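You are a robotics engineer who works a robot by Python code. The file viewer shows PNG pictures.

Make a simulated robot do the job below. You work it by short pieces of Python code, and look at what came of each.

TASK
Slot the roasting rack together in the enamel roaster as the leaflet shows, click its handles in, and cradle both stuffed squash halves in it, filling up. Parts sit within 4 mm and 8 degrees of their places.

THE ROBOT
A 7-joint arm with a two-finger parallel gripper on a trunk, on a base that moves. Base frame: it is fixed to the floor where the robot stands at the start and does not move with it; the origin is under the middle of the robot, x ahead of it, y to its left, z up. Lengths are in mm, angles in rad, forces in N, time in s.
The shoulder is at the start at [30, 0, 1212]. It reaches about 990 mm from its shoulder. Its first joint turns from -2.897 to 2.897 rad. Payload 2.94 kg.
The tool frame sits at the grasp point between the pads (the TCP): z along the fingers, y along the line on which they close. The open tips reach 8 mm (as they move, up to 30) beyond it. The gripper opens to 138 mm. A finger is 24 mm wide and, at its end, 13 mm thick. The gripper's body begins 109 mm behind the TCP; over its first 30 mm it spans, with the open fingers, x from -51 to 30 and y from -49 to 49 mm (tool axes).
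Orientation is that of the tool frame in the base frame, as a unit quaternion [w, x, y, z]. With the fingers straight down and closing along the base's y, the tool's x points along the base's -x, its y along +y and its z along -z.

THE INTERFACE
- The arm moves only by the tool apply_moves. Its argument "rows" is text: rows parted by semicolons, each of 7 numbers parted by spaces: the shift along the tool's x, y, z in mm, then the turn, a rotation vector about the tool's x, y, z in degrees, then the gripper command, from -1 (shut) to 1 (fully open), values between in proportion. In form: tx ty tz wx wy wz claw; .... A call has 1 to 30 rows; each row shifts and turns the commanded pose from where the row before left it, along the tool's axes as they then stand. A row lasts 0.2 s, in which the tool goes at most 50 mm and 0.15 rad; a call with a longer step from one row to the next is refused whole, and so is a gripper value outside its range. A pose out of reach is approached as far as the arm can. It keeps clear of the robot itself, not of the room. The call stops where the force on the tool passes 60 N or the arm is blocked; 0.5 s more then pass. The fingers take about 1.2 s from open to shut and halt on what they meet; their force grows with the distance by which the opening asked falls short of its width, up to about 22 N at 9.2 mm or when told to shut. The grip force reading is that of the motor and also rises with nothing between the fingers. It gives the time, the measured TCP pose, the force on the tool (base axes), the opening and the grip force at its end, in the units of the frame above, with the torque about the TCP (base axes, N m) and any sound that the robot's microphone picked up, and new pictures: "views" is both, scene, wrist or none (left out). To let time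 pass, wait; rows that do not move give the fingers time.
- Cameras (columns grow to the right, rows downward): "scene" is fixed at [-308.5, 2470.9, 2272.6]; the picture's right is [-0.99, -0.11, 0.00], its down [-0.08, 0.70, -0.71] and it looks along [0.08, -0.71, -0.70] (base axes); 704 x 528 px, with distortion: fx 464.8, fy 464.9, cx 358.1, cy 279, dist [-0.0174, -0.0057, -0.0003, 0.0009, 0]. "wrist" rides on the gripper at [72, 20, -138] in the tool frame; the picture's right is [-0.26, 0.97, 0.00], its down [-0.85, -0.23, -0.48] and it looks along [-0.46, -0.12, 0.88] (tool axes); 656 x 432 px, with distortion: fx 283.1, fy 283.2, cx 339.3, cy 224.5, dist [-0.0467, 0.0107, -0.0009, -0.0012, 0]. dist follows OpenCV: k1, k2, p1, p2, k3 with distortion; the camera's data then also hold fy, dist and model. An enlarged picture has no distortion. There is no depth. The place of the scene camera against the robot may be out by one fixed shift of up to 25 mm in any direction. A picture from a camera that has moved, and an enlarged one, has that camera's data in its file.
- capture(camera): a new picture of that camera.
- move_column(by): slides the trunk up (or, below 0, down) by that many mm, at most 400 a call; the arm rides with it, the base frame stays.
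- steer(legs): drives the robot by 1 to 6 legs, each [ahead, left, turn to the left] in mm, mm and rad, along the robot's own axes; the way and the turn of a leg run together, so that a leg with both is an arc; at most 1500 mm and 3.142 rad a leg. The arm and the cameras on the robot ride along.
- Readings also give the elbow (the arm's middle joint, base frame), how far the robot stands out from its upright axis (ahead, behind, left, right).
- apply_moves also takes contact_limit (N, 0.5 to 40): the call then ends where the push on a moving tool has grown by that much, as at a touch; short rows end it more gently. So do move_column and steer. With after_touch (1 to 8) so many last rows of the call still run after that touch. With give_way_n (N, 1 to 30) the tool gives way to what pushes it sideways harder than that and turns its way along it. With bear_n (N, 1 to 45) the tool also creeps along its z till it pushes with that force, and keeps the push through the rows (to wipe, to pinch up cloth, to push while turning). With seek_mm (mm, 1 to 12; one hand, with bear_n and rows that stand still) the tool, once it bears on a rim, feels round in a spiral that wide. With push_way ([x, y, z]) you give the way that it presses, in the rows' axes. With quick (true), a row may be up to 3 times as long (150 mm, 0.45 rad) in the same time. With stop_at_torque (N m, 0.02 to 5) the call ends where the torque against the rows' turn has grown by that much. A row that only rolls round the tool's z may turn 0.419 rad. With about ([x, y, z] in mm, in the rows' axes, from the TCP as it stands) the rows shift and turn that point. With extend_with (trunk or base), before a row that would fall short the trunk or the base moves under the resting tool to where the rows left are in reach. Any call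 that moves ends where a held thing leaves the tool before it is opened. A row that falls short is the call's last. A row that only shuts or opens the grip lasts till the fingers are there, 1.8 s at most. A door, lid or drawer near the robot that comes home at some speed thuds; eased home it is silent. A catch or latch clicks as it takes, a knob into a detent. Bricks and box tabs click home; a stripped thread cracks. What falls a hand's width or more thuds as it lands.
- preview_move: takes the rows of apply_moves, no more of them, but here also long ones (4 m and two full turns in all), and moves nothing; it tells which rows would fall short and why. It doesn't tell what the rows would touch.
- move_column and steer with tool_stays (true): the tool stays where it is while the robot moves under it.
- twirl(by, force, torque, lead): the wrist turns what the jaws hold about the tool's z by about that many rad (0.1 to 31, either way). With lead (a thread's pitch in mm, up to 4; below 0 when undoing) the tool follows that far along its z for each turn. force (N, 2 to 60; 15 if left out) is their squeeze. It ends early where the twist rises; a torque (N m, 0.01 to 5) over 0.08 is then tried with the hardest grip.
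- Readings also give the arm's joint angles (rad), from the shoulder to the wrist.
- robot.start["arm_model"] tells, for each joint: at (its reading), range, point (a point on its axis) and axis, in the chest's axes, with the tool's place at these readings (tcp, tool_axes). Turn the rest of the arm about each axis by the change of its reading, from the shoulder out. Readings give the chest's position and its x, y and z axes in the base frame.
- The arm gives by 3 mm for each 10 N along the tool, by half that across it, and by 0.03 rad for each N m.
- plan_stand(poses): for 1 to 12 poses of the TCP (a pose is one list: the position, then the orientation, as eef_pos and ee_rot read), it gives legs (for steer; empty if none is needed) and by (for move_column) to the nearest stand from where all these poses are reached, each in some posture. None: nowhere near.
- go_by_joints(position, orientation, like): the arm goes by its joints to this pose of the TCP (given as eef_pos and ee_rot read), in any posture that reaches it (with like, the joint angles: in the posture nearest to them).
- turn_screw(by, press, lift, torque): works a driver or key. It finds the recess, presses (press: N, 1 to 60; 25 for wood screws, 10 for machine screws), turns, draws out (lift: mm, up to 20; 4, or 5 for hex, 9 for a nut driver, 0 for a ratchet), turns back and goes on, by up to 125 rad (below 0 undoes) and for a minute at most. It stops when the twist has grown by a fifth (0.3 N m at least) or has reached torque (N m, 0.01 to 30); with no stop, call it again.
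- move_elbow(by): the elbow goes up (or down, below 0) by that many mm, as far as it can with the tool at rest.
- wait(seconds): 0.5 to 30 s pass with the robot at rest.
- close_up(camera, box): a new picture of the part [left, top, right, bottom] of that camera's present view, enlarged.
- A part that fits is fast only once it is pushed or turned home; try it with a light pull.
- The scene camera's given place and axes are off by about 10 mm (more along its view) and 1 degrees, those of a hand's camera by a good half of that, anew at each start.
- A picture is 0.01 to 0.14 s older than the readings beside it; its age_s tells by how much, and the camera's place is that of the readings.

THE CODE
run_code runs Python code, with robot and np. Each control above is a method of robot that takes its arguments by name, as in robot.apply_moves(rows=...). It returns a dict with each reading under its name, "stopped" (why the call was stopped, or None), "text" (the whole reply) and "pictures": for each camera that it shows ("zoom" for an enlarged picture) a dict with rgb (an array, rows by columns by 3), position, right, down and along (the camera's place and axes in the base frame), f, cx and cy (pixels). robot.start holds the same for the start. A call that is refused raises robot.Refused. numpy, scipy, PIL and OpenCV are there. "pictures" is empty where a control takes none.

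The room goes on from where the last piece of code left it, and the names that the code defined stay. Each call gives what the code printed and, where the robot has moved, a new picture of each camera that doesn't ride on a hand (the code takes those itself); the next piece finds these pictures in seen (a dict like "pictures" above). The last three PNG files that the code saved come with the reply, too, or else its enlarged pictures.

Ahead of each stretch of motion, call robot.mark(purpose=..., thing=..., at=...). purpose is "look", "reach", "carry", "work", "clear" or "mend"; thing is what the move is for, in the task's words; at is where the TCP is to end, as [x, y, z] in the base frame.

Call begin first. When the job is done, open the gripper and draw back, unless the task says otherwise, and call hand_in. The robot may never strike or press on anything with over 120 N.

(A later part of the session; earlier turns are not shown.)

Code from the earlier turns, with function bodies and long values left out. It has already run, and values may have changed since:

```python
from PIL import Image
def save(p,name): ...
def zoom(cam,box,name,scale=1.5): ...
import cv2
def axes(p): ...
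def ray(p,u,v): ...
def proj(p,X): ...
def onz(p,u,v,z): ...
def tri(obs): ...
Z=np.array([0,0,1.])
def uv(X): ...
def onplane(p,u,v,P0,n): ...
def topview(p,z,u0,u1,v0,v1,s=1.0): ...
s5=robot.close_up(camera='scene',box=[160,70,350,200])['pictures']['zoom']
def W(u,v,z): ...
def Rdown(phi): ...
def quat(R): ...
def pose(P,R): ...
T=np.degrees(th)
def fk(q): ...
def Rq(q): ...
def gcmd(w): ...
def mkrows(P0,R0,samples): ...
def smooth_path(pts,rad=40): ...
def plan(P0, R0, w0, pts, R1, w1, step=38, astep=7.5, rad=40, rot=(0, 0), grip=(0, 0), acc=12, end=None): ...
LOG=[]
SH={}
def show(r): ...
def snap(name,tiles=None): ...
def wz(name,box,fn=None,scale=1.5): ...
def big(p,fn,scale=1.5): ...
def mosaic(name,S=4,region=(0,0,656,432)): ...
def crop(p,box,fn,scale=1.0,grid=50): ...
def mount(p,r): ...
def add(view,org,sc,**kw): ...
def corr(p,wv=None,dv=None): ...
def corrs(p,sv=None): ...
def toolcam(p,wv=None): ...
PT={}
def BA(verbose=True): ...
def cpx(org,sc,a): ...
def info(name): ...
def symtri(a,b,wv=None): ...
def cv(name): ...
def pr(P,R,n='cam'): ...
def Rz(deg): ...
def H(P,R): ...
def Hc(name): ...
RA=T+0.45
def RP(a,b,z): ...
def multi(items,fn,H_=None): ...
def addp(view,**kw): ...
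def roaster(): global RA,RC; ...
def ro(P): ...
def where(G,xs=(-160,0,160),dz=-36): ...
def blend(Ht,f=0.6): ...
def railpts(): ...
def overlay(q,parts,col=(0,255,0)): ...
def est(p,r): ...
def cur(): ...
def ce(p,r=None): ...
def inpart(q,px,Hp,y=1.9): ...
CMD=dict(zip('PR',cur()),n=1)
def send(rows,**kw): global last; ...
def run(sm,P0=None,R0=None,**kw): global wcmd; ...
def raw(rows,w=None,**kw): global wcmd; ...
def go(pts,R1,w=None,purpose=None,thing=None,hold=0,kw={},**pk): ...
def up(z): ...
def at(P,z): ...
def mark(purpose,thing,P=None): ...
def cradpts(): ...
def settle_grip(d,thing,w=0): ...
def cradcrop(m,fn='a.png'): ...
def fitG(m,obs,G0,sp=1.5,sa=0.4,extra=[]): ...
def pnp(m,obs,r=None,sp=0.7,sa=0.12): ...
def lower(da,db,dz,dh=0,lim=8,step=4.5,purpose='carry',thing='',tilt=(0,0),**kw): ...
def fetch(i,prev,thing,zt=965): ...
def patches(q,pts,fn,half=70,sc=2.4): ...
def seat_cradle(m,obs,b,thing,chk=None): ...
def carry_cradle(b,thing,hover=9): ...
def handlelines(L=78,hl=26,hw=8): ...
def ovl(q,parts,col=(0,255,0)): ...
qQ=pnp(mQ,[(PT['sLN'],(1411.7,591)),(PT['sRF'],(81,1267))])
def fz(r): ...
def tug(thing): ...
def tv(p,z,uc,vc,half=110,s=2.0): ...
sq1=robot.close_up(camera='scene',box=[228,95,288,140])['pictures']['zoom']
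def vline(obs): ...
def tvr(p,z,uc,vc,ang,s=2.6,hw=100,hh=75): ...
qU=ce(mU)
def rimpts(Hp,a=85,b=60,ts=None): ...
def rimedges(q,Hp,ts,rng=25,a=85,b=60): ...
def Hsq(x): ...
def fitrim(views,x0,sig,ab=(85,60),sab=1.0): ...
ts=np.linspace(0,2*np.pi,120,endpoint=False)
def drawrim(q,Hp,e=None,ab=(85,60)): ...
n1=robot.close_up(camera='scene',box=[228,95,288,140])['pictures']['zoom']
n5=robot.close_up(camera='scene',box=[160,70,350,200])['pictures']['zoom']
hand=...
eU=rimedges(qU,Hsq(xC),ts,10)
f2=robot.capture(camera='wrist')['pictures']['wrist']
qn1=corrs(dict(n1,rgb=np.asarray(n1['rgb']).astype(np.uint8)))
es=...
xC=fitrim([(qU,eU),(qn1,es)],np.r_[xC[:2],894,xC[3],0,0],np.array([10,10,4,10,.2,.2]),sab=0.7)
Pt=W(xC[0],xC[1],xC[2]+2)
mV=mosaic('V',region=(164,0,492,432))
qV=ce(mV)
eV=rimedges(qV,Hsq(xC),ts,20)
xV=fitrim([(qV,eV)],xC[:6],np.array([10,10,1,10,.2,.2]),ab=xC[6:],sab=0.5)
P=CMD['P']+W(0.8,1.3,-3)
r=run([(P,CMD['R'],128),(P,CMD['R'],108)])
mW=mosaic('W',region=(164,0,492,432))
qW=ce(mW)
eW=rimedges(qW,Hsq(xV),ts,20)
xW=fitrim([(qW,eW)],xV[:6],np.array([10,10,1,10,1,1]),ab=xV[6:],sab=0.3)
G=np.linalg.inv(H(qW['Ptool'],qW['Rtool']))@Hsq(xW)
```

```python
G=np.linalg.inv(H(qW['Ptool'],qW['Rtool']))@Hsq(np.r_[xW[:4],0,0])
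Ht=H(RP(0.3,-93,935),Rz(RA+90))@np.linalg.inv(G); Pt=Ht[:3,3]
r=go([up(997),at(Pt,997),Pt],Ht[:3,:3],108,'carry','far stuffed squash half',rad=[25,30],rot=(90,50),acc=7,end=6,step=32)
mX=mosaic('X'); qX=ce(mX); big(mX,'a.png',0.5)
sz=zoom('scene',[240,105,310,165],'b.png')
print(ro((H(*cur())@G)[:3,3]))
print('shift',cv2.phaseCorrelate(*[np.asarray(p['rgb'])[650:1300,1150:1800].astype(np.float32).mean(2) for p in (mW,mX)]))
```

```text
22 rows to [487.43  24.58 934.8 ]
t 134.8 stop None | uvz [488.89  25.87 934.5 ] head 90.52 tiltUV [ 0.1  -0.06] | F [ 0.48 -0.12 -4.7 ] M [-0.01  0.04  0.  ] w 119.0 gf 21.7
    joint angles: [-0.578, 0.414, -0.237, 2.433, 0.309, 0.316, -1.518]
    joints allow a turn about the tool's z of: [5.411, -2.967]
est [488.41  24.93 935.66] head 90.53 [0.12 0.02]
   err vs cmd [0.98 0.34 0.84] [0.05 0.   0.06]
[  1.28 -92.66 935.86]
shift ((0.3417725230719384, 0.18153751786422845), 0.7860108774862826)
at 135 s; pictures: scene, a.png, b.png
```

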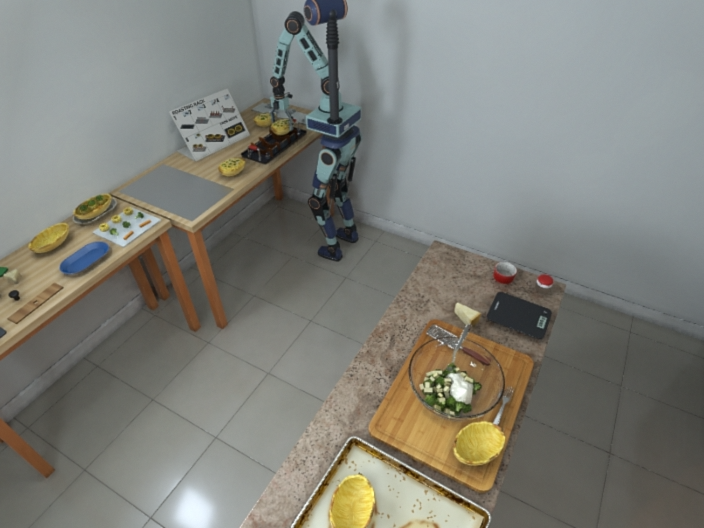

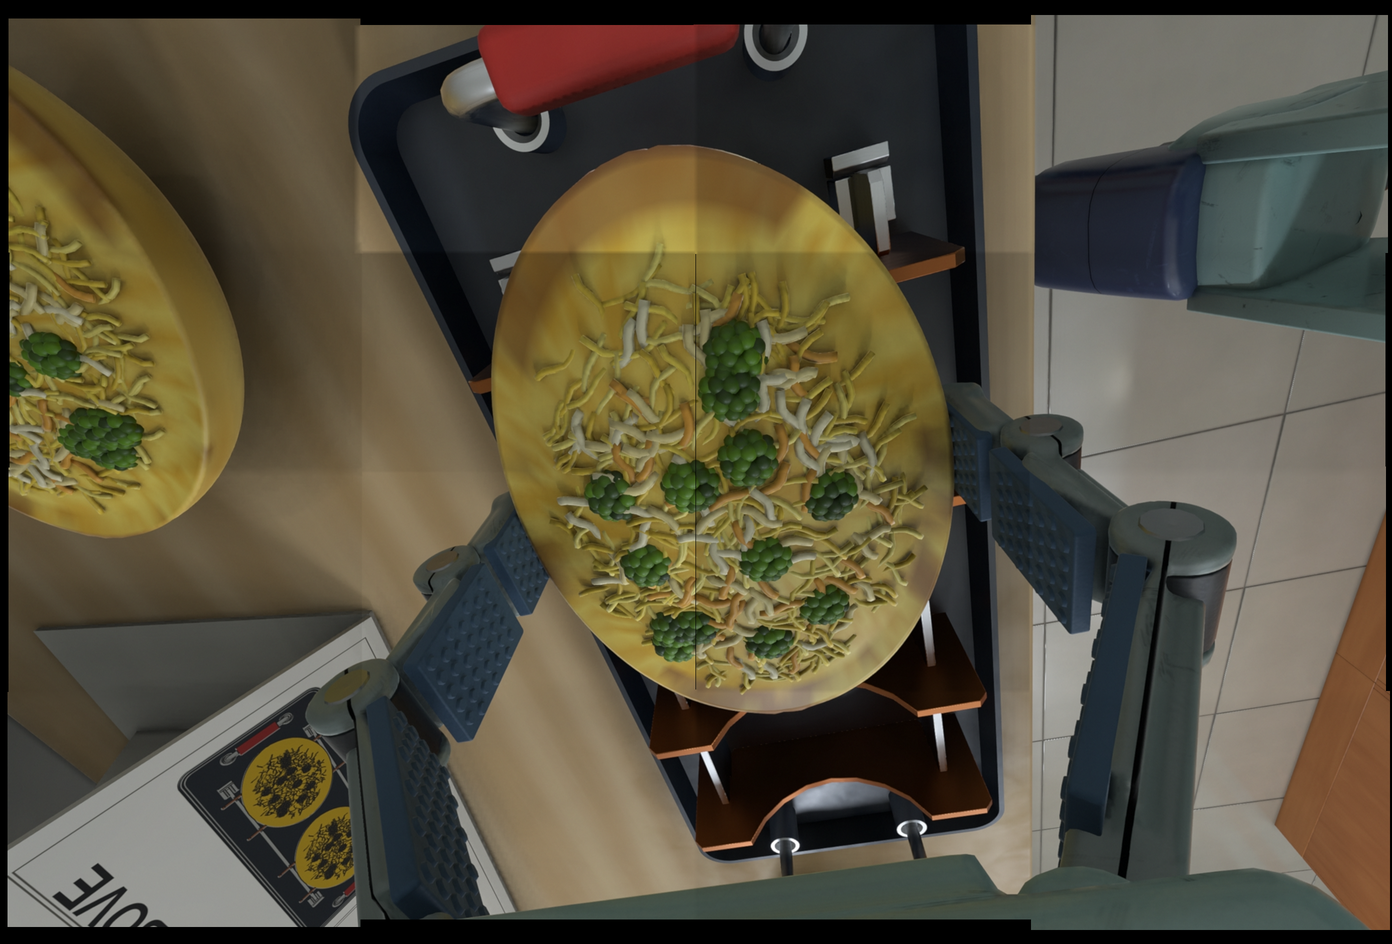

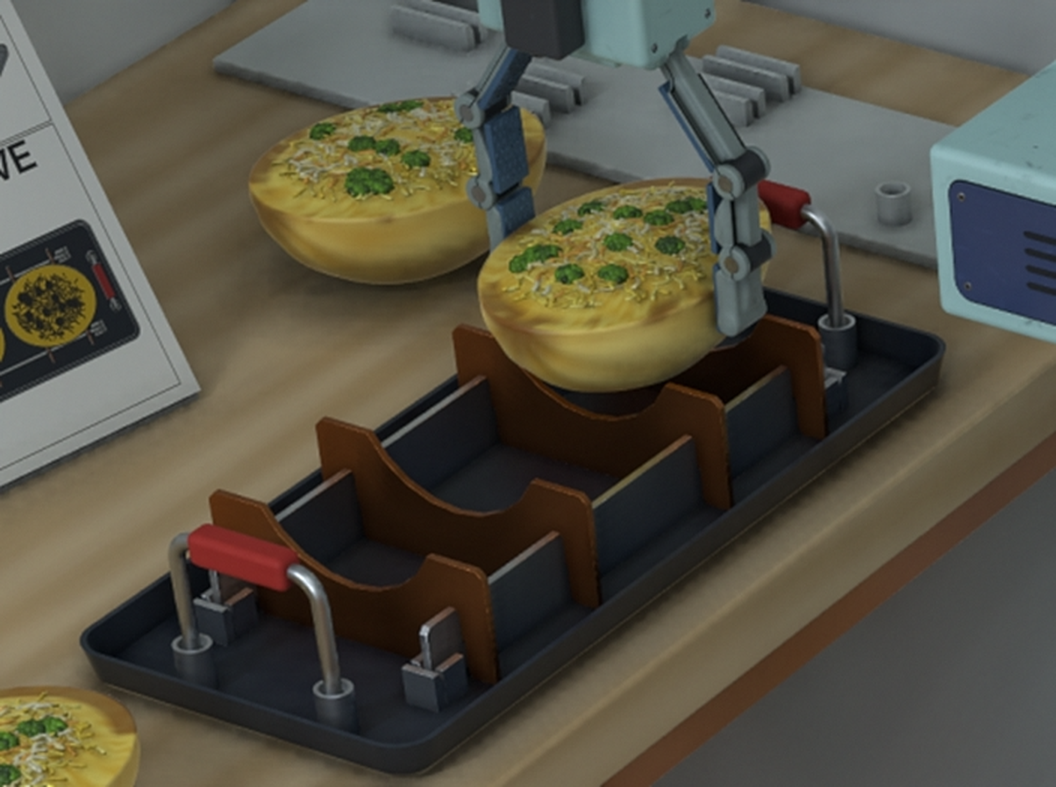

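```python
qX=pnp(mX,[(PT['sRN'],(1551,75)),(PT['kRN3'],(1776,283)),(PT['kRF4'],(980,517)),(PT['sLF'],(1570,1691)),(PT['sLN'],(1823,1656))])
c=ro((H(qX['Ptool'],qX['Rtool'])@G)[:3,3]); print(c); assert abs(c[0])<4 and abs(c[1]+93)<4
r=lower(-c[0],-93.1-c[1],-21,0,lim=5,step=3,thing='far stuffed squash half')
print(ro((H(*cur())@G)[:3,3]))
sz=zoom('scene',[240,105,310,165],'b.png')
mY=mosaic('Y',region=(164,0,492,432))
print('shift',cv2.phaseCorrelate(*[np.asarray(p['rgb'])[650:1300,1150:1800].astype(np.float32).mean(2) for p in (mW,mY)]))
```

```text
pnp [-0.43 -0.36  1.56] [-0.23  0.04 -0.  ] res [ 1.09 -6.05 -2.08  2.79  2.09  4.45 -1.13 -0.1  -0.68 -0.04]
[  0.85 -93.02 937.42]
t 136.4 stop stopped in row 5: the force on the tool changed by as much as was asked; the commanded pose now lies on the row's line, as far along as the tool got | uvz [487.97  24.94 923.  ] head 90.53 tiltUV [0. 0.] | F [ 0.33  0.25 -2.5 ] M [-0.02 -0.02 -0.01] w 119.0 gf 21.7
    joint angles: [-0.55, 0.447, -0.206, 2.436, 0.328, 0.278, -1.536]
    joints allow a turn about the tool's z of: [5.411, -2.967]
    stopped in row 5: the force on the tool changed by as much as was asked; the commanded pose now lies on the row's line, as far along as the tool got
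est [487.19  24.63 924.09] head 90.50 [0.12 0.04]
   err vs cmd [0.6  0.13 0.  ] [ 0.08 -0.01  0.03]
[  0.05 -92.95 924.29]
shift ((0.4540838760789825, 0.3186480251325179), 0.7803935144997428)
at 136 s; pictures: scene, b.png
```

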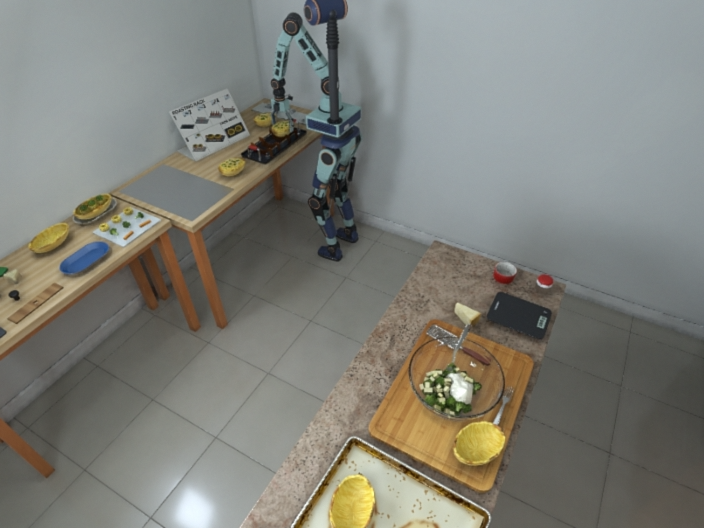

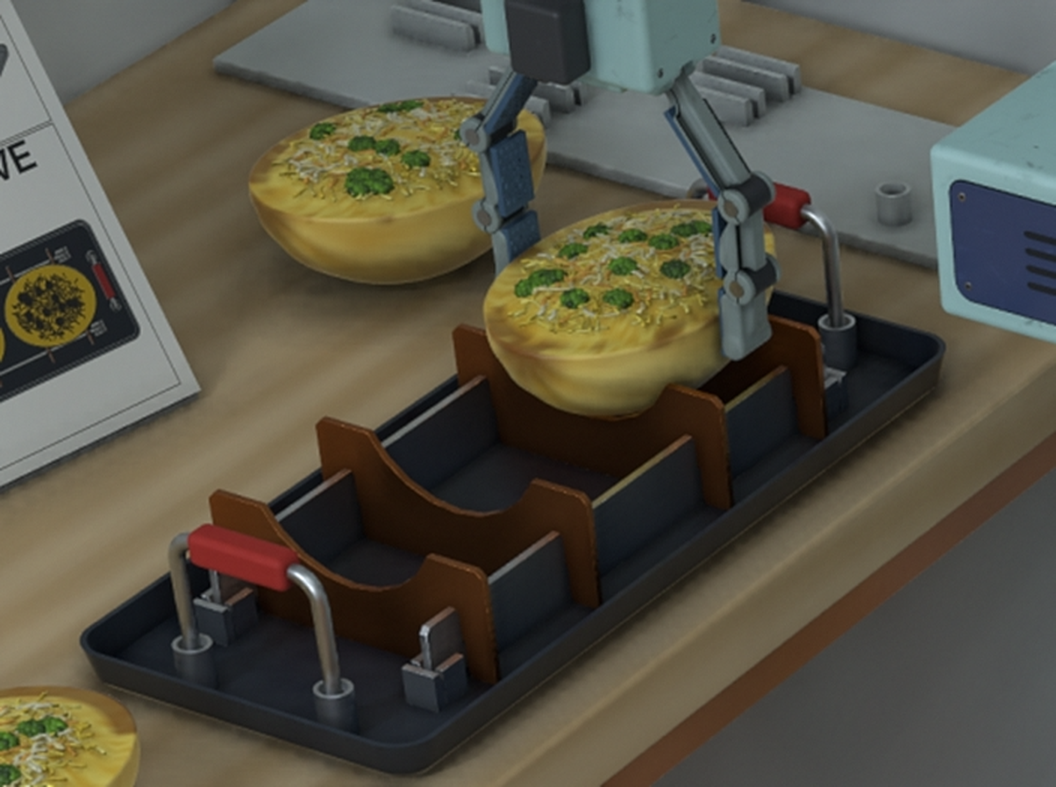

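```python
mark('clear','far stuffed squash half'); P=CMD['P']-1.0*Z
r=run([(P,CMD['R'],108),(P,CMD['R'],138)])
mZ=mosaic('Z',region=(164,0,492,432)); qZ=ce(mZ)
x0=np.r_[uv(RP(0,-93,923.5)),RA-T,0,0]
eZ=rimedges(qZ,Hsq(x0),ts,20); xZ=fitrim([(qZ,eZ)],x0,np.array([10,10,3,10,3,3]),ab=xW[6:],sab=0.1); print('placed',ro(W(*xZ[:3])),xZ[3]-(RA-T),xZ[4:6])
crop(drawrim(qZ,Hsq(xZ),eZ,xZ[6:]),(730,40,2050,1500),'c.png',0.7,100)
x0=np.array([501,499,894.3,-10,0,0.]); eQ=rimedges(qQ,Hsq(x0),np.radians(np.r_[90:140:3,215:310:3]),20)
xA=fitrim([(qQ,eQ)],x0,np.array([10,10,.5,10,.2,.2]),ab=xW[6:],sab=0.1)
assert np.abs(xA[:2]-x0[:2]).max()<8 and abs(ro(W(*xZ[:3]))[1]+93)<3
Pt=W(xA[0],xA[1],940)
r=go([up(985),at(Pt,985),Pt],Rdown(T+90+xA[3]),138,'reach','left stuffed squash half',rad=[25,35],rot=(55,30),acc=11,end=7)
mA2=mosaic('A2',region=(164,0,492,432)); qA2=ce(mA2)
eA=rimedges(qA2,Hsq(xA),ts,25); xA2=fitrim([(qA2,eA)],xA[:6],np.array([10,10,1,10,.2,.2]),ab=xW[6:],sab=0.3)
crop(drawrim(qA2,Hsq(xA2),eA,xA2[6:]),(730,40,2050,1500),'a.png',0.7,100)
sz=zoom('scene',[205,100,315,185],'b.png')
```

```text
t 137.2 stop None | uvz [488.57  25.08 922.2 ] head 90.53 tiltUV [0.16 0.03] | F [-0.38  0.38  0.1 ] M [-0.01 -0.02  0.03] w 137.9 gf 0.1
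    joint angles: [-0.546, 0.45, -0.202, 2.435, 0.328, 0.274, -1.536]
    joints allow a turn about the tool's z of: [5.411, -2.967]
est [487.41  24.24 923.06] head 90.51 [0.2  0.05]
   err vs cmd [ 0.53 -0.32 -0.03] [ 0.07 -0.08  0.03]
fit [487.62  24.49 924.16   0.27  -0.29   0.09  86.23  59.85] med 0.13600976462515513 n 89 inl 85
placed [  0.39 -93.51 924.16] -0.20505870398670062 [-0.29  0.09]
fit [501.58 495.66 892.52 -12.16   0.02   0.07  86.22  59.82] med 0.2086255749015292 n 49 inl 49
19 rows to [501.58 495.66 940.  ]
t 141.4 stop None | uvz [501.39 498.94 938.7 ] head 77.88 tiltUV [-0.32 -0.03] | F [ 0.39 -0.16 -0.2 ] M [-0.    0.01 -0.01] w 137.9 gf 0.1
    joint angles: [-1.22, 1.094, -0.279, 1.0, 0.283, 1.084, -0.408]
    joints allow a turn about the tool's z of: [3.665, -2.967]
est [500.68 497.65 940.69] head 77.82 [-0.21 -0.07]
   err vs cmd [-0.88  2.    0.71] [-0.07  0.2  -0.02]
fit [501.18 500.07 893.86  -7.18   0.02   0.03  86.32  59.89] med 0.08191750761974431 n 93 inl 87
at 141 s; pictures: scene, c.png, a.png, b.png
```

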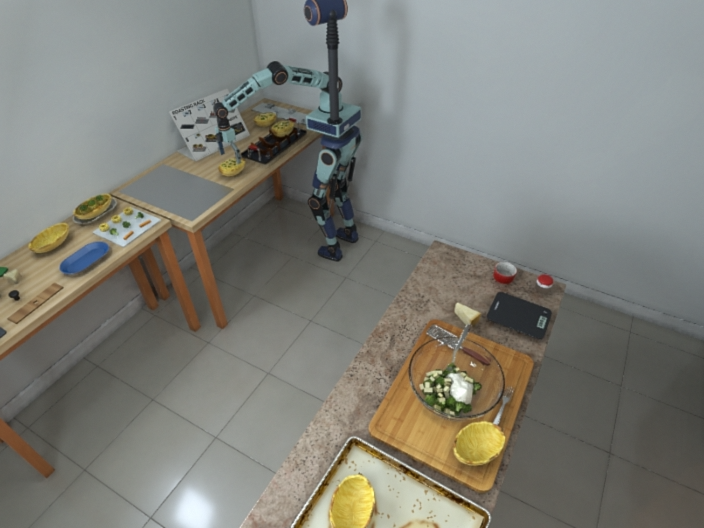

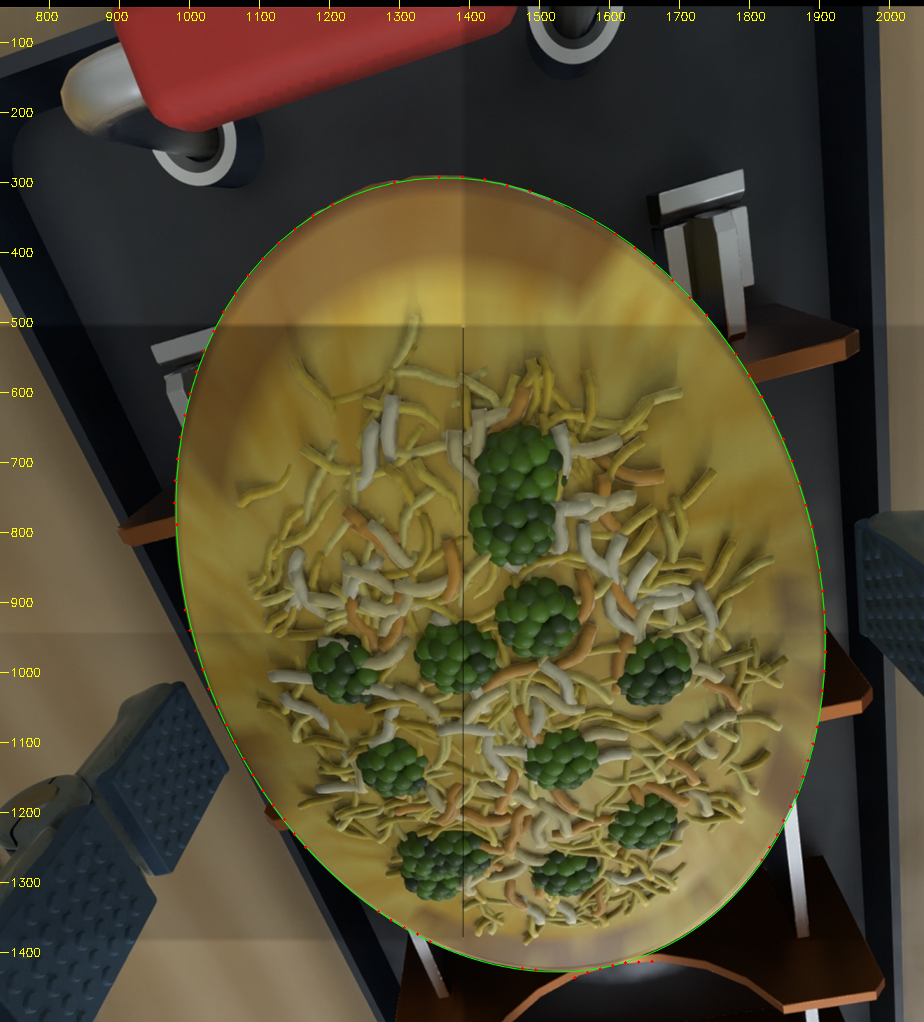

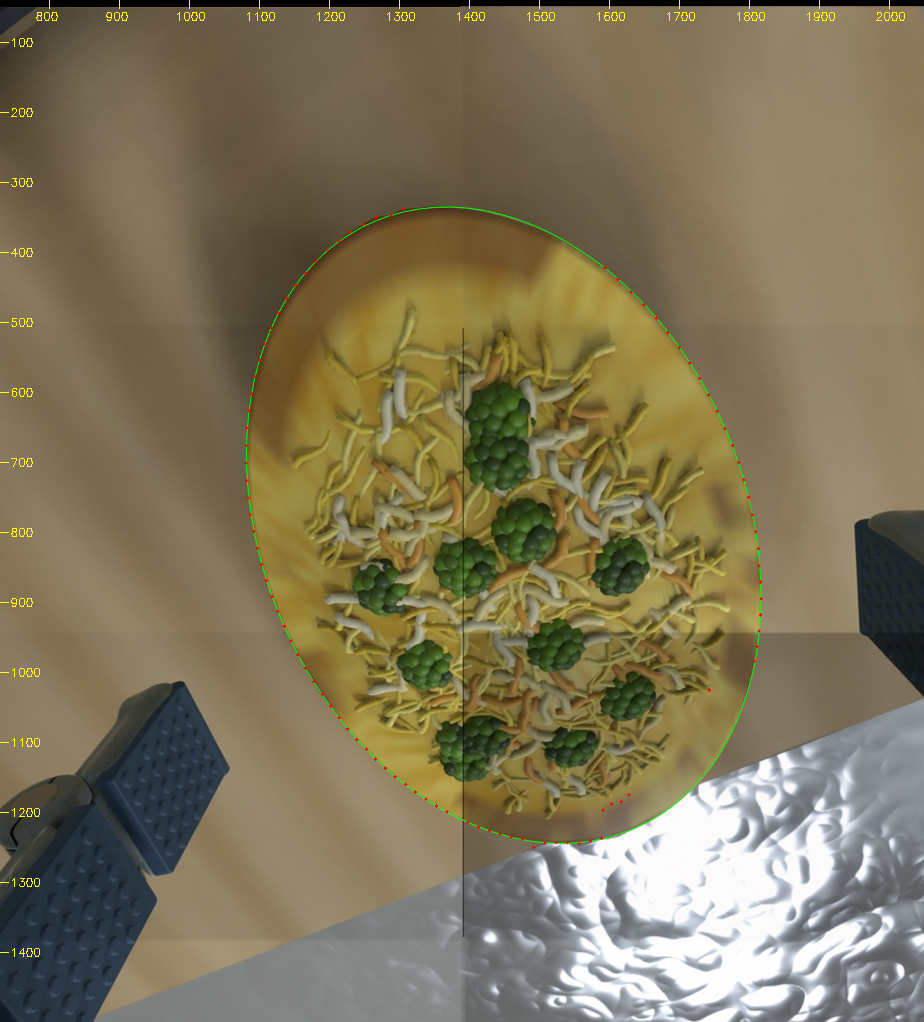

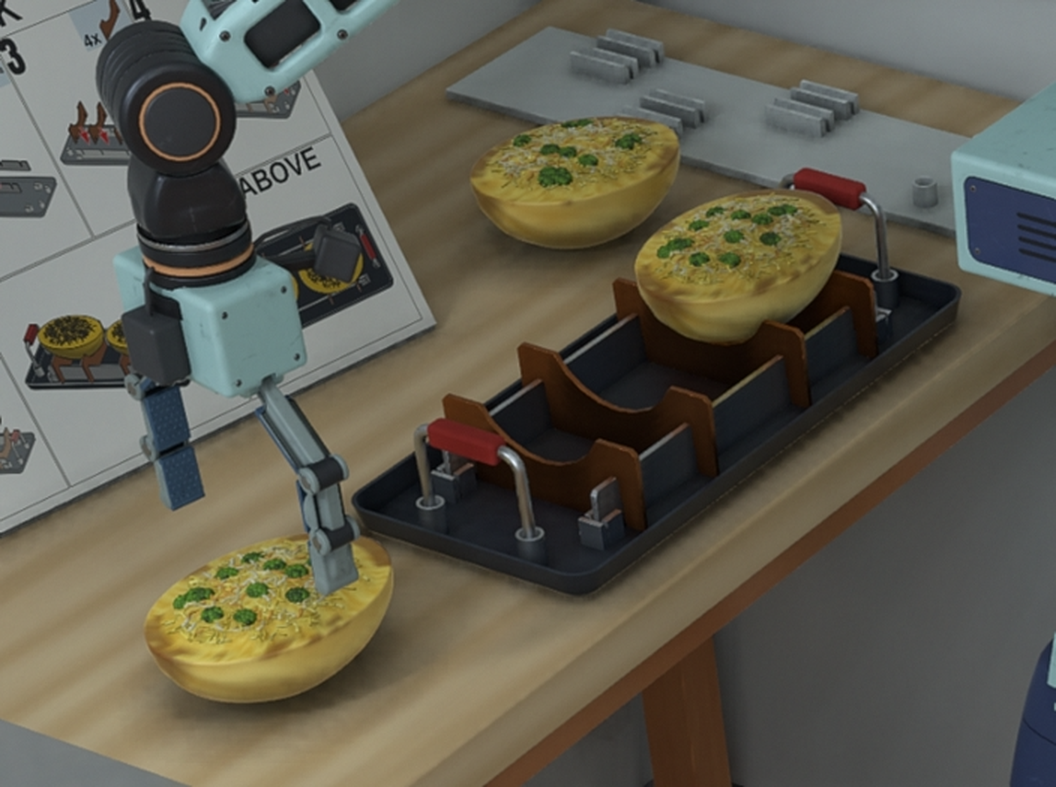

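```python
Pt=W(xA2[0]+0.4,xA2[1]-0.6,893.6)
r=go([at(Pt,922),Pt],Rdown(T+90+xA2[3]),138,'reach','left stuffed squash half',rad=8,rot=(0,25),acc=9,end=6)
P,R=cur(); d=uv(W(*xA2[:3])-P); print('left to go',d); assert r['stopped'] is None and np.linalg.norm(r['contact_force'])<4 and np.abs(d).max()<3
mV=mosaic('V2',region=(164,0,492,432)); qV=ce(mV)
eV=rimedges(qV,Hsq(xA2),ts,20); xV=fitrim([(qV,eV)],xA2[:6],np.array([10,10,1,10,.2,.2]),ab=xW[6:],sab=0.3)
ct=(np.linalg.inv(H(qV['Ptool'],qV['Rtool']))@Hsq(xV))[:3,3]; print('centre in tool',ct); assert np.abs(ct).max()<3 and len(eV)>80
r=run([(CMD['P'],CMD['R'],128),(CMD['P'],CMD['R'],108)])
mW=mosaic('W2',region=(164,0,492,432)); qW=ce(mW)
eW=rimedges(qW,Hsq(xV),ts,20); xW=fitrim([(qW,eW)],xV[:6],np.array([10,10,1,10,1,1]),ab=xV[6:],sab=0.3)
crop(drawrim(qW,Hsq(xW),eW,xW[6:]),(730,200,2050,1500),'a.png',0.7,100); G=np.linalg.inv(H(qW['Ptool'],qW['Rtool']))@Hsq(np.r_[xW[:4],0,0]); print('centre in tool',G[:3,3])
```

```text
5 rows to [501.58 499.47 893.6 ]
t 142.9 stop None | uvz [503.23 498.95 892.9 ] head 82.70 tiltUV [0. 0.] | F [ 0.06 -0.41 -1.1 ] M [-0.01 -0.02  0.  ] w 137.9 gf 0.2
    joint angles: [-1.203, 1.175, -0.246, 0.976, 0.267, 1.018, -0.483]
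    joints allow a turn about the tool's z of: [3.84, -2.967]
est [502.64 498.67 892.78] head 82.71 [ 0.04 -0.02]
   err vs cmd [ 1.06 -0.79 -0.82] [-0.02 -0.04 -0.12]
left to go [-1.46  1.4   1.08]
fit [501.41 499.74 894.17  -7.03   0.02   0.    86.29  59.8 ] med 0.08208966413330779 n 116 inl 115
centre in tool [-0.9   1.36 -1.39]
t 143.8 stop None | uvz [502.26 498.43 893.5 ] head 82.70 tiltUV [-0.16 -0.02] | F [-1.98  0.58  0.9 ] M [ 0.    0.04 -0.01] w 119.2 gf 21.8
    mean force: [-0.24, 0.4, 0.49]
    joint angles: [-1.201, 1.175, -0.244, 0.976, 0.267, 1.019, -0.485]
    joints allow a turn about the tool's z of: [3.84, -2.967]
est [502.09 498.48 893.15] head 82.73 [-0.1  -0.02]
   err vs cmd [-0.02 -0.59 -0.05] [-0.01  0.11 -0.07]
fit [502.35 499.22 894.06  -7.13  -0.01   0.16  86.25  59.81] med 0.07813583702333975 n 115 inl 113
centre in tool [-0.77 -0.16 -0.92]
at 144 s; pictures: scene, a.png
```

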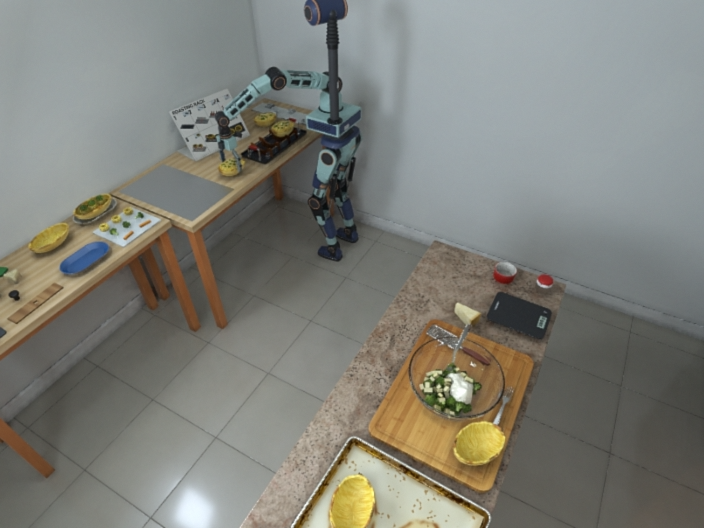

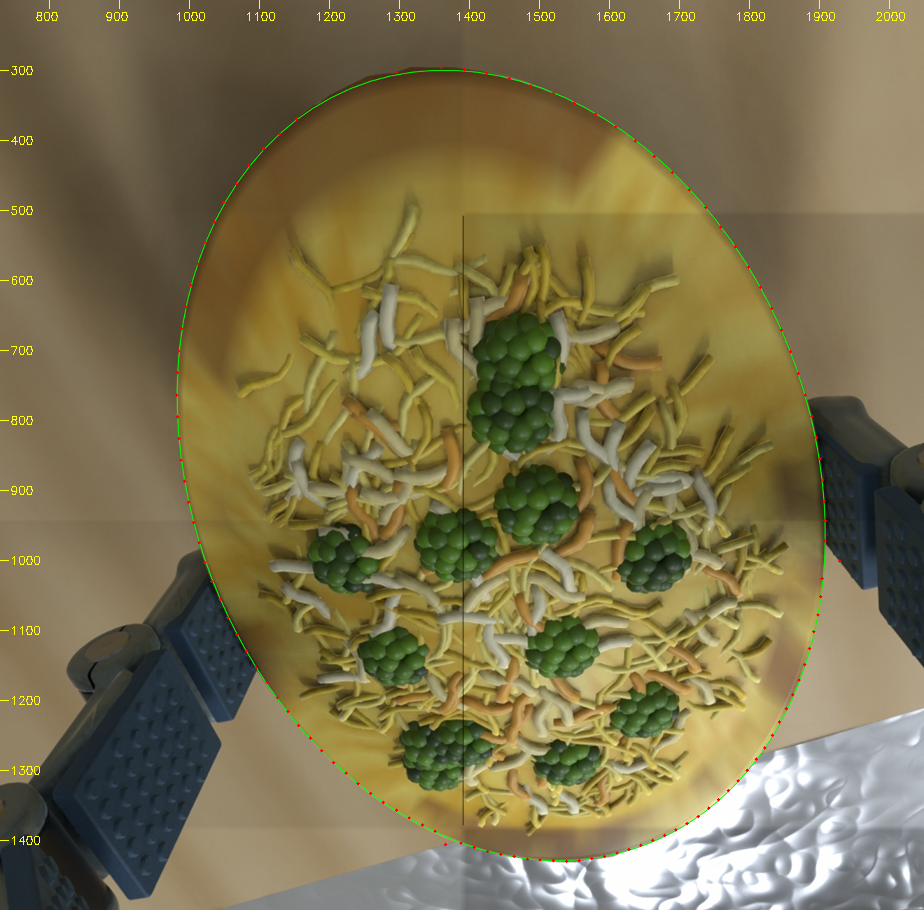

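```python
Ht=H(RP(0.3,93,937),Rz(RA+90))@np.linalg.inv(G); Pt=Ht[:3,3]
r=go([up(1003),at(Pt,1003),Pt],Ht[:3,:3],108,'carry','left stuffed squash half',rad=[40,25],rot=(60,70),acc=7,end=6,step=32)
mX=mosaic('X2'); qX=ce(mX); big(mX,'a.png',0.5)
sz=zoom('scene',[230,105,310,170],'b.png')
print(ro((H(*cur())@G)[:3,3]))
print('shift',cv2.phaseCorrelate(*[np.asarray(p['rgb'])[650:1300,1150:1800].astype(np.float32).mean(2) for p in (mW,mX)]))
ov=overlay(qX,[(H(RP(0,b,899.6),Rz(RA)),cradpts()) for b in (53,133)])
multi([(ov,(1700,400,2050,1100),1.4,50),(ov,(850,650,1200,1300),1.4,50)],'c.png');
```

```text
19 rows to [485.82 210.23 936.08]
t 147.9 stop None | uvz [485.86 210.61 934.2 ] head 90.11 tiltUV [-0.22 -0.13] | F [-0.09  0.72 -4.6 ] M [-0.01  0.01  0.02] w 119.2 gf 21.6
    joint angles: [-0.977, 0.569, -0.213, 2.1, 0.241, 0.499, -0.993]
    joints allow a turn about the tool's z of: [4.712, -3.142]
est [485.4  210.02 935.53] head 90.14 [-0.21 -0.12]
   err vs cmd [-0.42 -0.2  -0.54] [-0.09  0.11 -0.19]
[ -0.11  92.8  936.45]
shift ((0.48684262865685923, 0.1196335636780077), 0.9474622872728052)
at 148 s; pictures: scene, a.png, b.png, c.png
```

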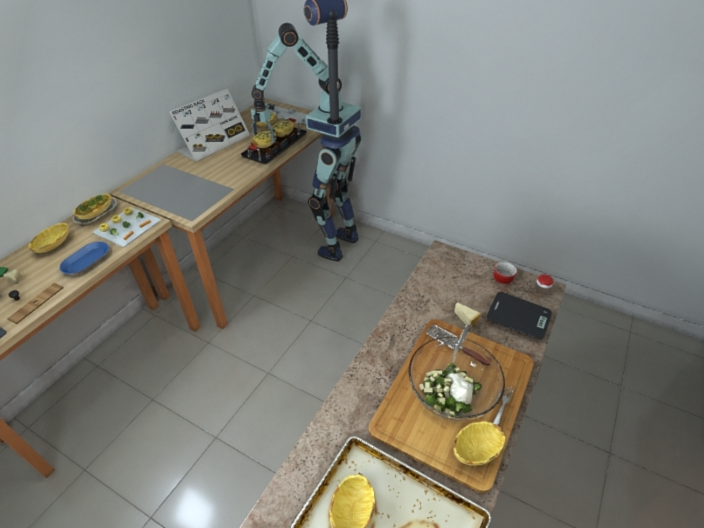

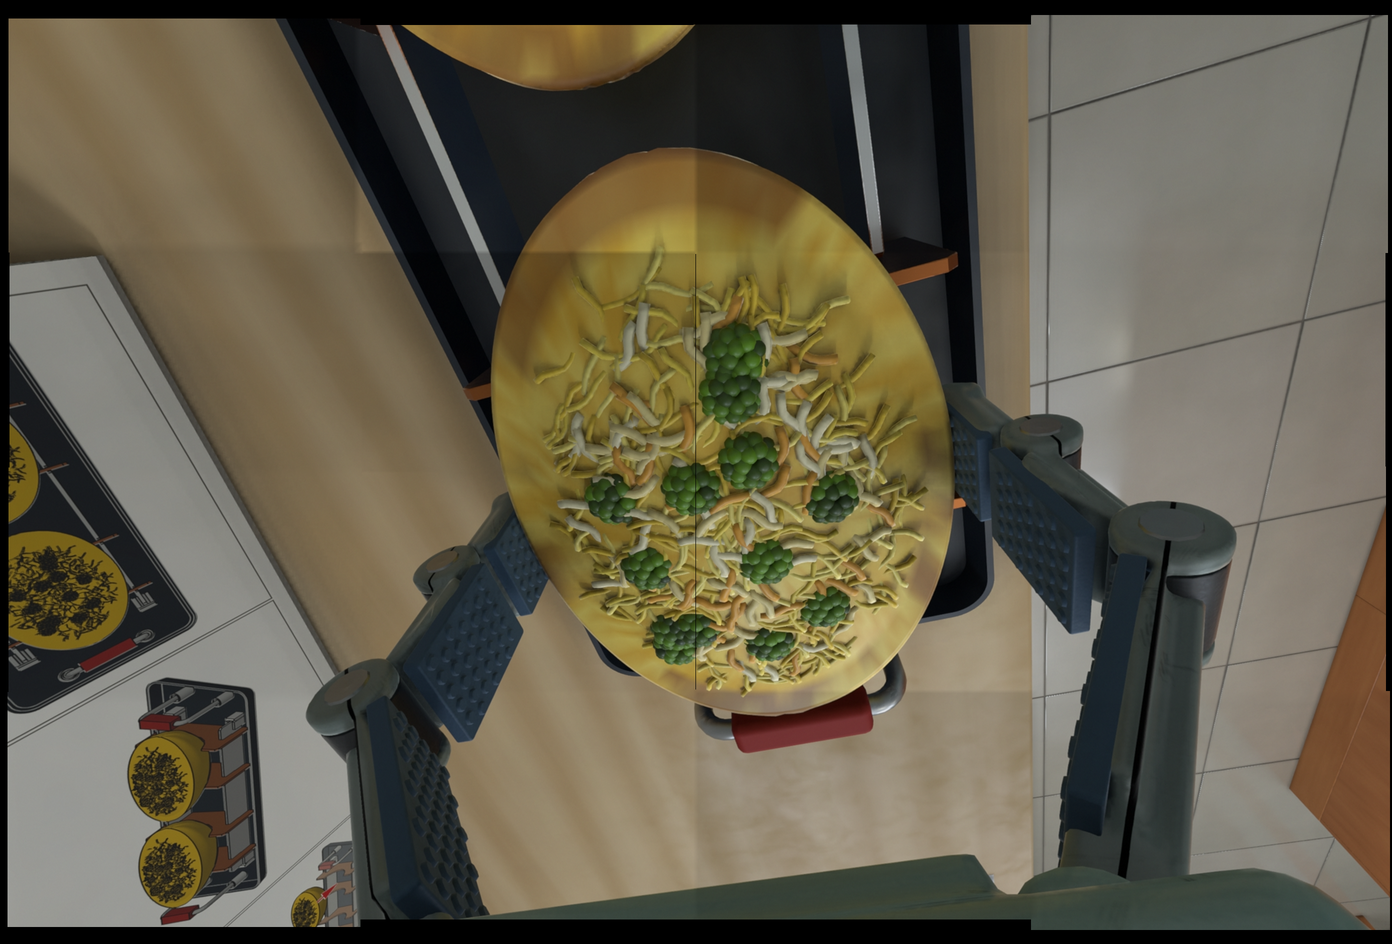

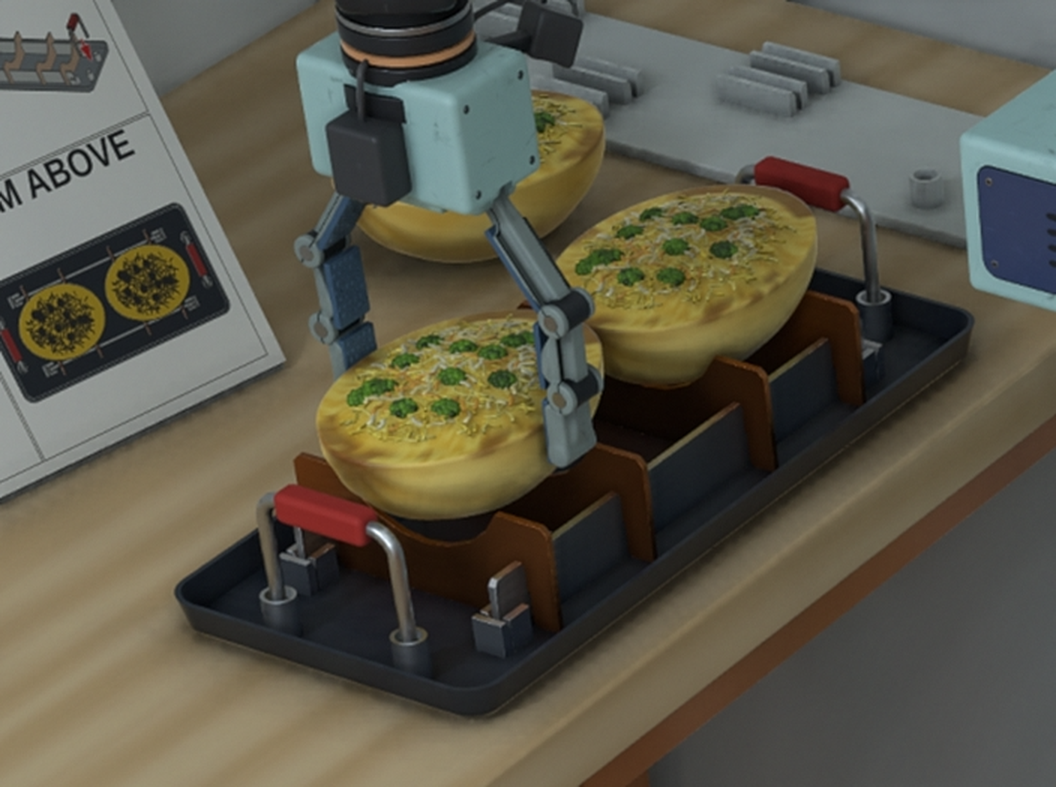

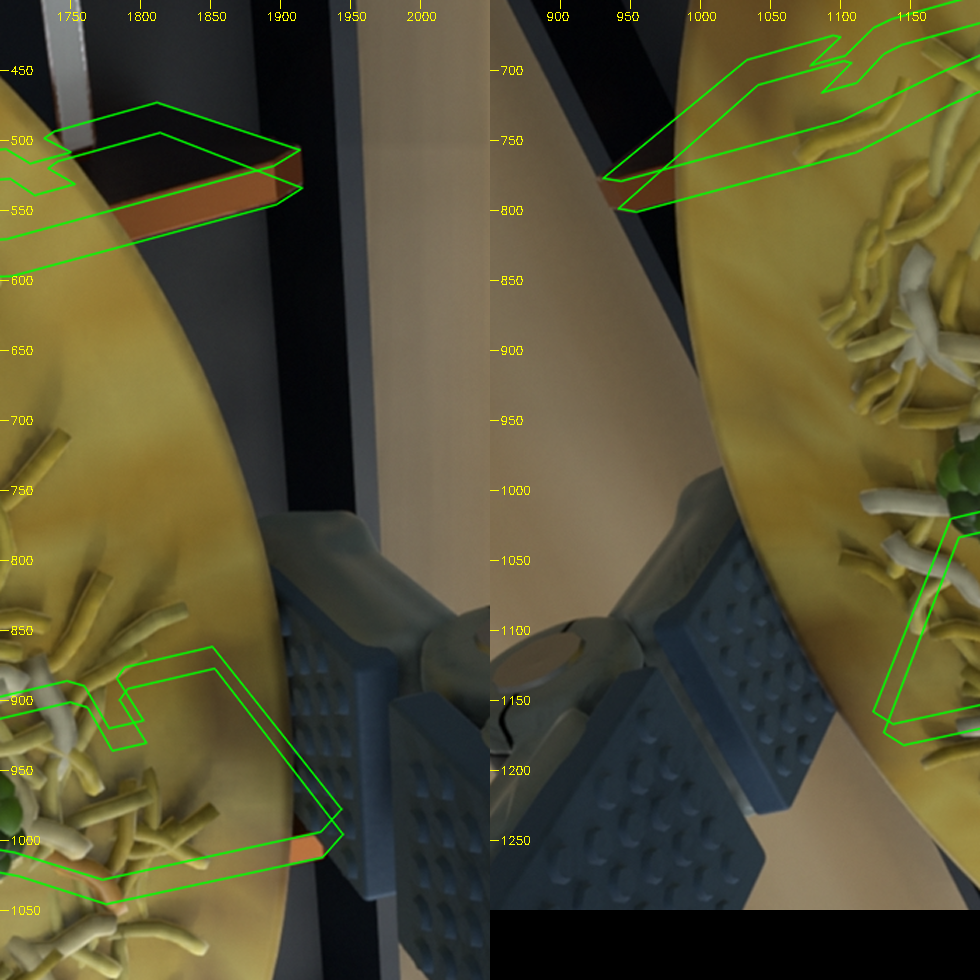

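```python
r=lower(0.3,0.1,-18,0.25,lim=5,step=3,thing='left stuffed squash half')
c=ro((H(*cur())@G)[:3,3]); print(c); assert abs(c[2]-924)<2.5
mark('clear','left stuffed squash half'); P=CMD['P']-0.8*Z
r=run([(P,CMD['R'],108),(P,CMD['R'],138)])
mZ=mosaic('Z2',region=(164,0,492,432)); qZ=ce(mZ)
x0=np.r_[uv(RP(0,93,924)),RA-T,0,0]
eZ=rimedges(qZ,Hsq(x0),ts,20); xZ2=fitrim([(qZ,eZ)],x0,np.array([10,10,3,10,3,3]),ab=xW[6:],sab=0.1); print('placed',ro(W(*xZ2[:3])),xZ2[3]-(RA-T),xZ2[4:6])
crop(drawrim(qZ,Hsq(xZ2),eZ,xZ2[6:]),(730,40,2050,1600),'c.png',0.6,100);
```

```text
t 149.6 stop stopped in row 6: the force on the tool changed by as much as was asked; the commanded pose now lies on the row's line, as far along as the tool got | uvz [486.81 210.68 923.3 ] head 90.53 tiltUV [0.06 0.1 ] | F [-1.02  0.88 -1.7 ] M [-0.03 -0.02 -0.04] w 119.2 gf 21.7
    joint angles: [-0.983, 0.597, -0.218, 2.101, 0.274, 0.468, -1.03]
    joints allow a turn about the tool's z of: [4.712, -3.142]
    stopped in row 6: the force on the tool changed by as much as was asked; the commanded pose now lies on the row's line, as far along as the tool got
est [485.98 210.72 923.95] head 90.60 [0.04 0.08]
   err vs cmd [-0.14  0.39  0.  ] [ 0.11 -0.13  0.01]
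[  0.46  93.49 924.88]
t 150.4 stop None | uvz [486.58 209.93 923.2 ] head 90.53 tiltUV [0. 0.] | F [-0.79 -0.44  0.3 ] M [-0.01 -0.02  0.  ] w 137.9 gf 0.0
    joint angles: [-0.981, 0.599, -0.218, 2.101, 0.274, 0.468, -1.03]
    joints allow a turn about the tool's z of: [4.712, -3.142]
est [486.71 209.96 923.53] head 90.52 [0.04 0.02]
   err vs cmd [ 0.66 -0.57  0.38] [ 0.03 -0.11 -0.07]
fit [485.47 211.45 924.24   1.59  -1.36   0.63  86.25  59.81] med 0.13413839844914946 n 111 inl 107
placed [ -0.21  93.46 924.24] 1.1142947480371101 [-1.36  0.63]
at 150 s; pictures: scene, c.png
```

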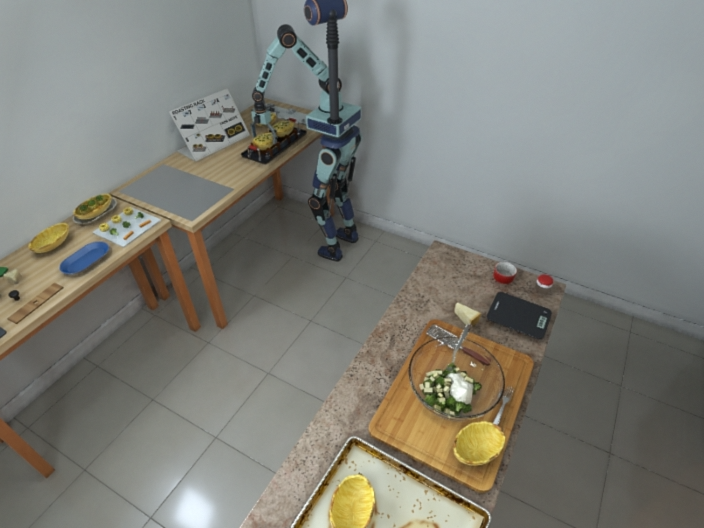

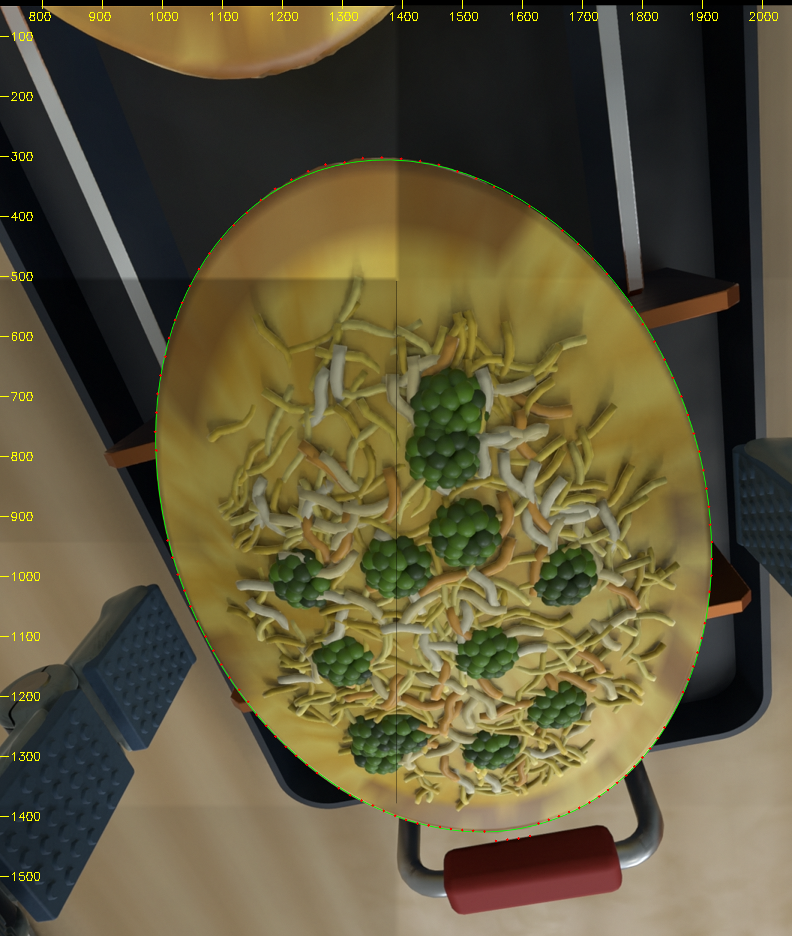

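```python
r=go([up(1040),W(470,70,1130)],CMD['R'],138,'clear','left stuffed squash half',rad=55,acc=11,end=9)
mF2=mosaic('F2',region=(164,0,492,432)); qF=ce(mF2); im=qF
for b in (-93,93):
    x0=np.r_[uv(RP(0,b,924)),RA-T,0,0]
    e=rimedges(qF,Hsq(x0),ts,10); x=fitrim([(qF,e)],x0,np.array([10,10,3,10,3,3]),ab=xW[6:],sab=0.1); print('placed',ro(W(*x[:3])),x[3]-(RA-T),x[4:6])
parts=[(H(RP(0,b,918.6),Rz(RA)),handlelines(53,26,7.5)) for b in (-201.8,201.6)]
ov=ovl(overlay(qF,[(H(RP(0,b,899.6),Rz(RA)),cradpts()) for b in (-133,-53,53,133)]),parts)
multi([(qF,(950,100,1900,1600),0.75,100),(ov,(950,100,1900,1600),0.75,100)],'a.png')
sz=zoom('scene',[230,105,310,170],'b.png')
big(ovl(corrs(sz),parts),'c.png')
print([(x['time'],l) for x in LOG for l in x['text'].split('\n') if 'heard' in l])
```

```text
11 rows to [ 470.   70. 1130.]
t 152.8 stop None | uvz [ 470.05   70.13 1128.1 ] head 90.52 tiltUV [-0.03  0.16] | F [-0.61 -0.36  0.2 ] M [0.03 0.03 0.02] w 137.9 gf 0.3
    joint angles: [-0.918, -0.08, -0.389, 2.262, -0.035, 0.951, -1.033]
    joints allow a turn about the tool's z of: [4.014, -1.92]
est [ 470.18   69.57 1128.85] head 90.54 [0.06 0.16]
   err vs cmd [ 0.18 -0.43 -1.14] [ 0.17 -0.11 -0.03]
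fit [487.4   24.16 923.12  -0.03  -0.7    1.55  86.24  59.82] med 0.08739950078580433 n 118 inl 118
placed [  0.17 -93.84 923.12] -0.5027085435665866 [-0.7   1.55]
fit [485.98 209.69 924.25   0.19   0.34   0.65  86.25  59.8 ] med 0.23805549845611557 n 103 inl 80
placed [  0.29  91.69 924.25] -0.2856429209115612 [0.34 0.65]
[(100.3, 'heard: snap'), (102.1, 'heard: pop'), (105.8, 'heard: snap'), (119.9, 'heard: snap')]
at 153 s; pictures: scene, a.png, b.png, c.png
```

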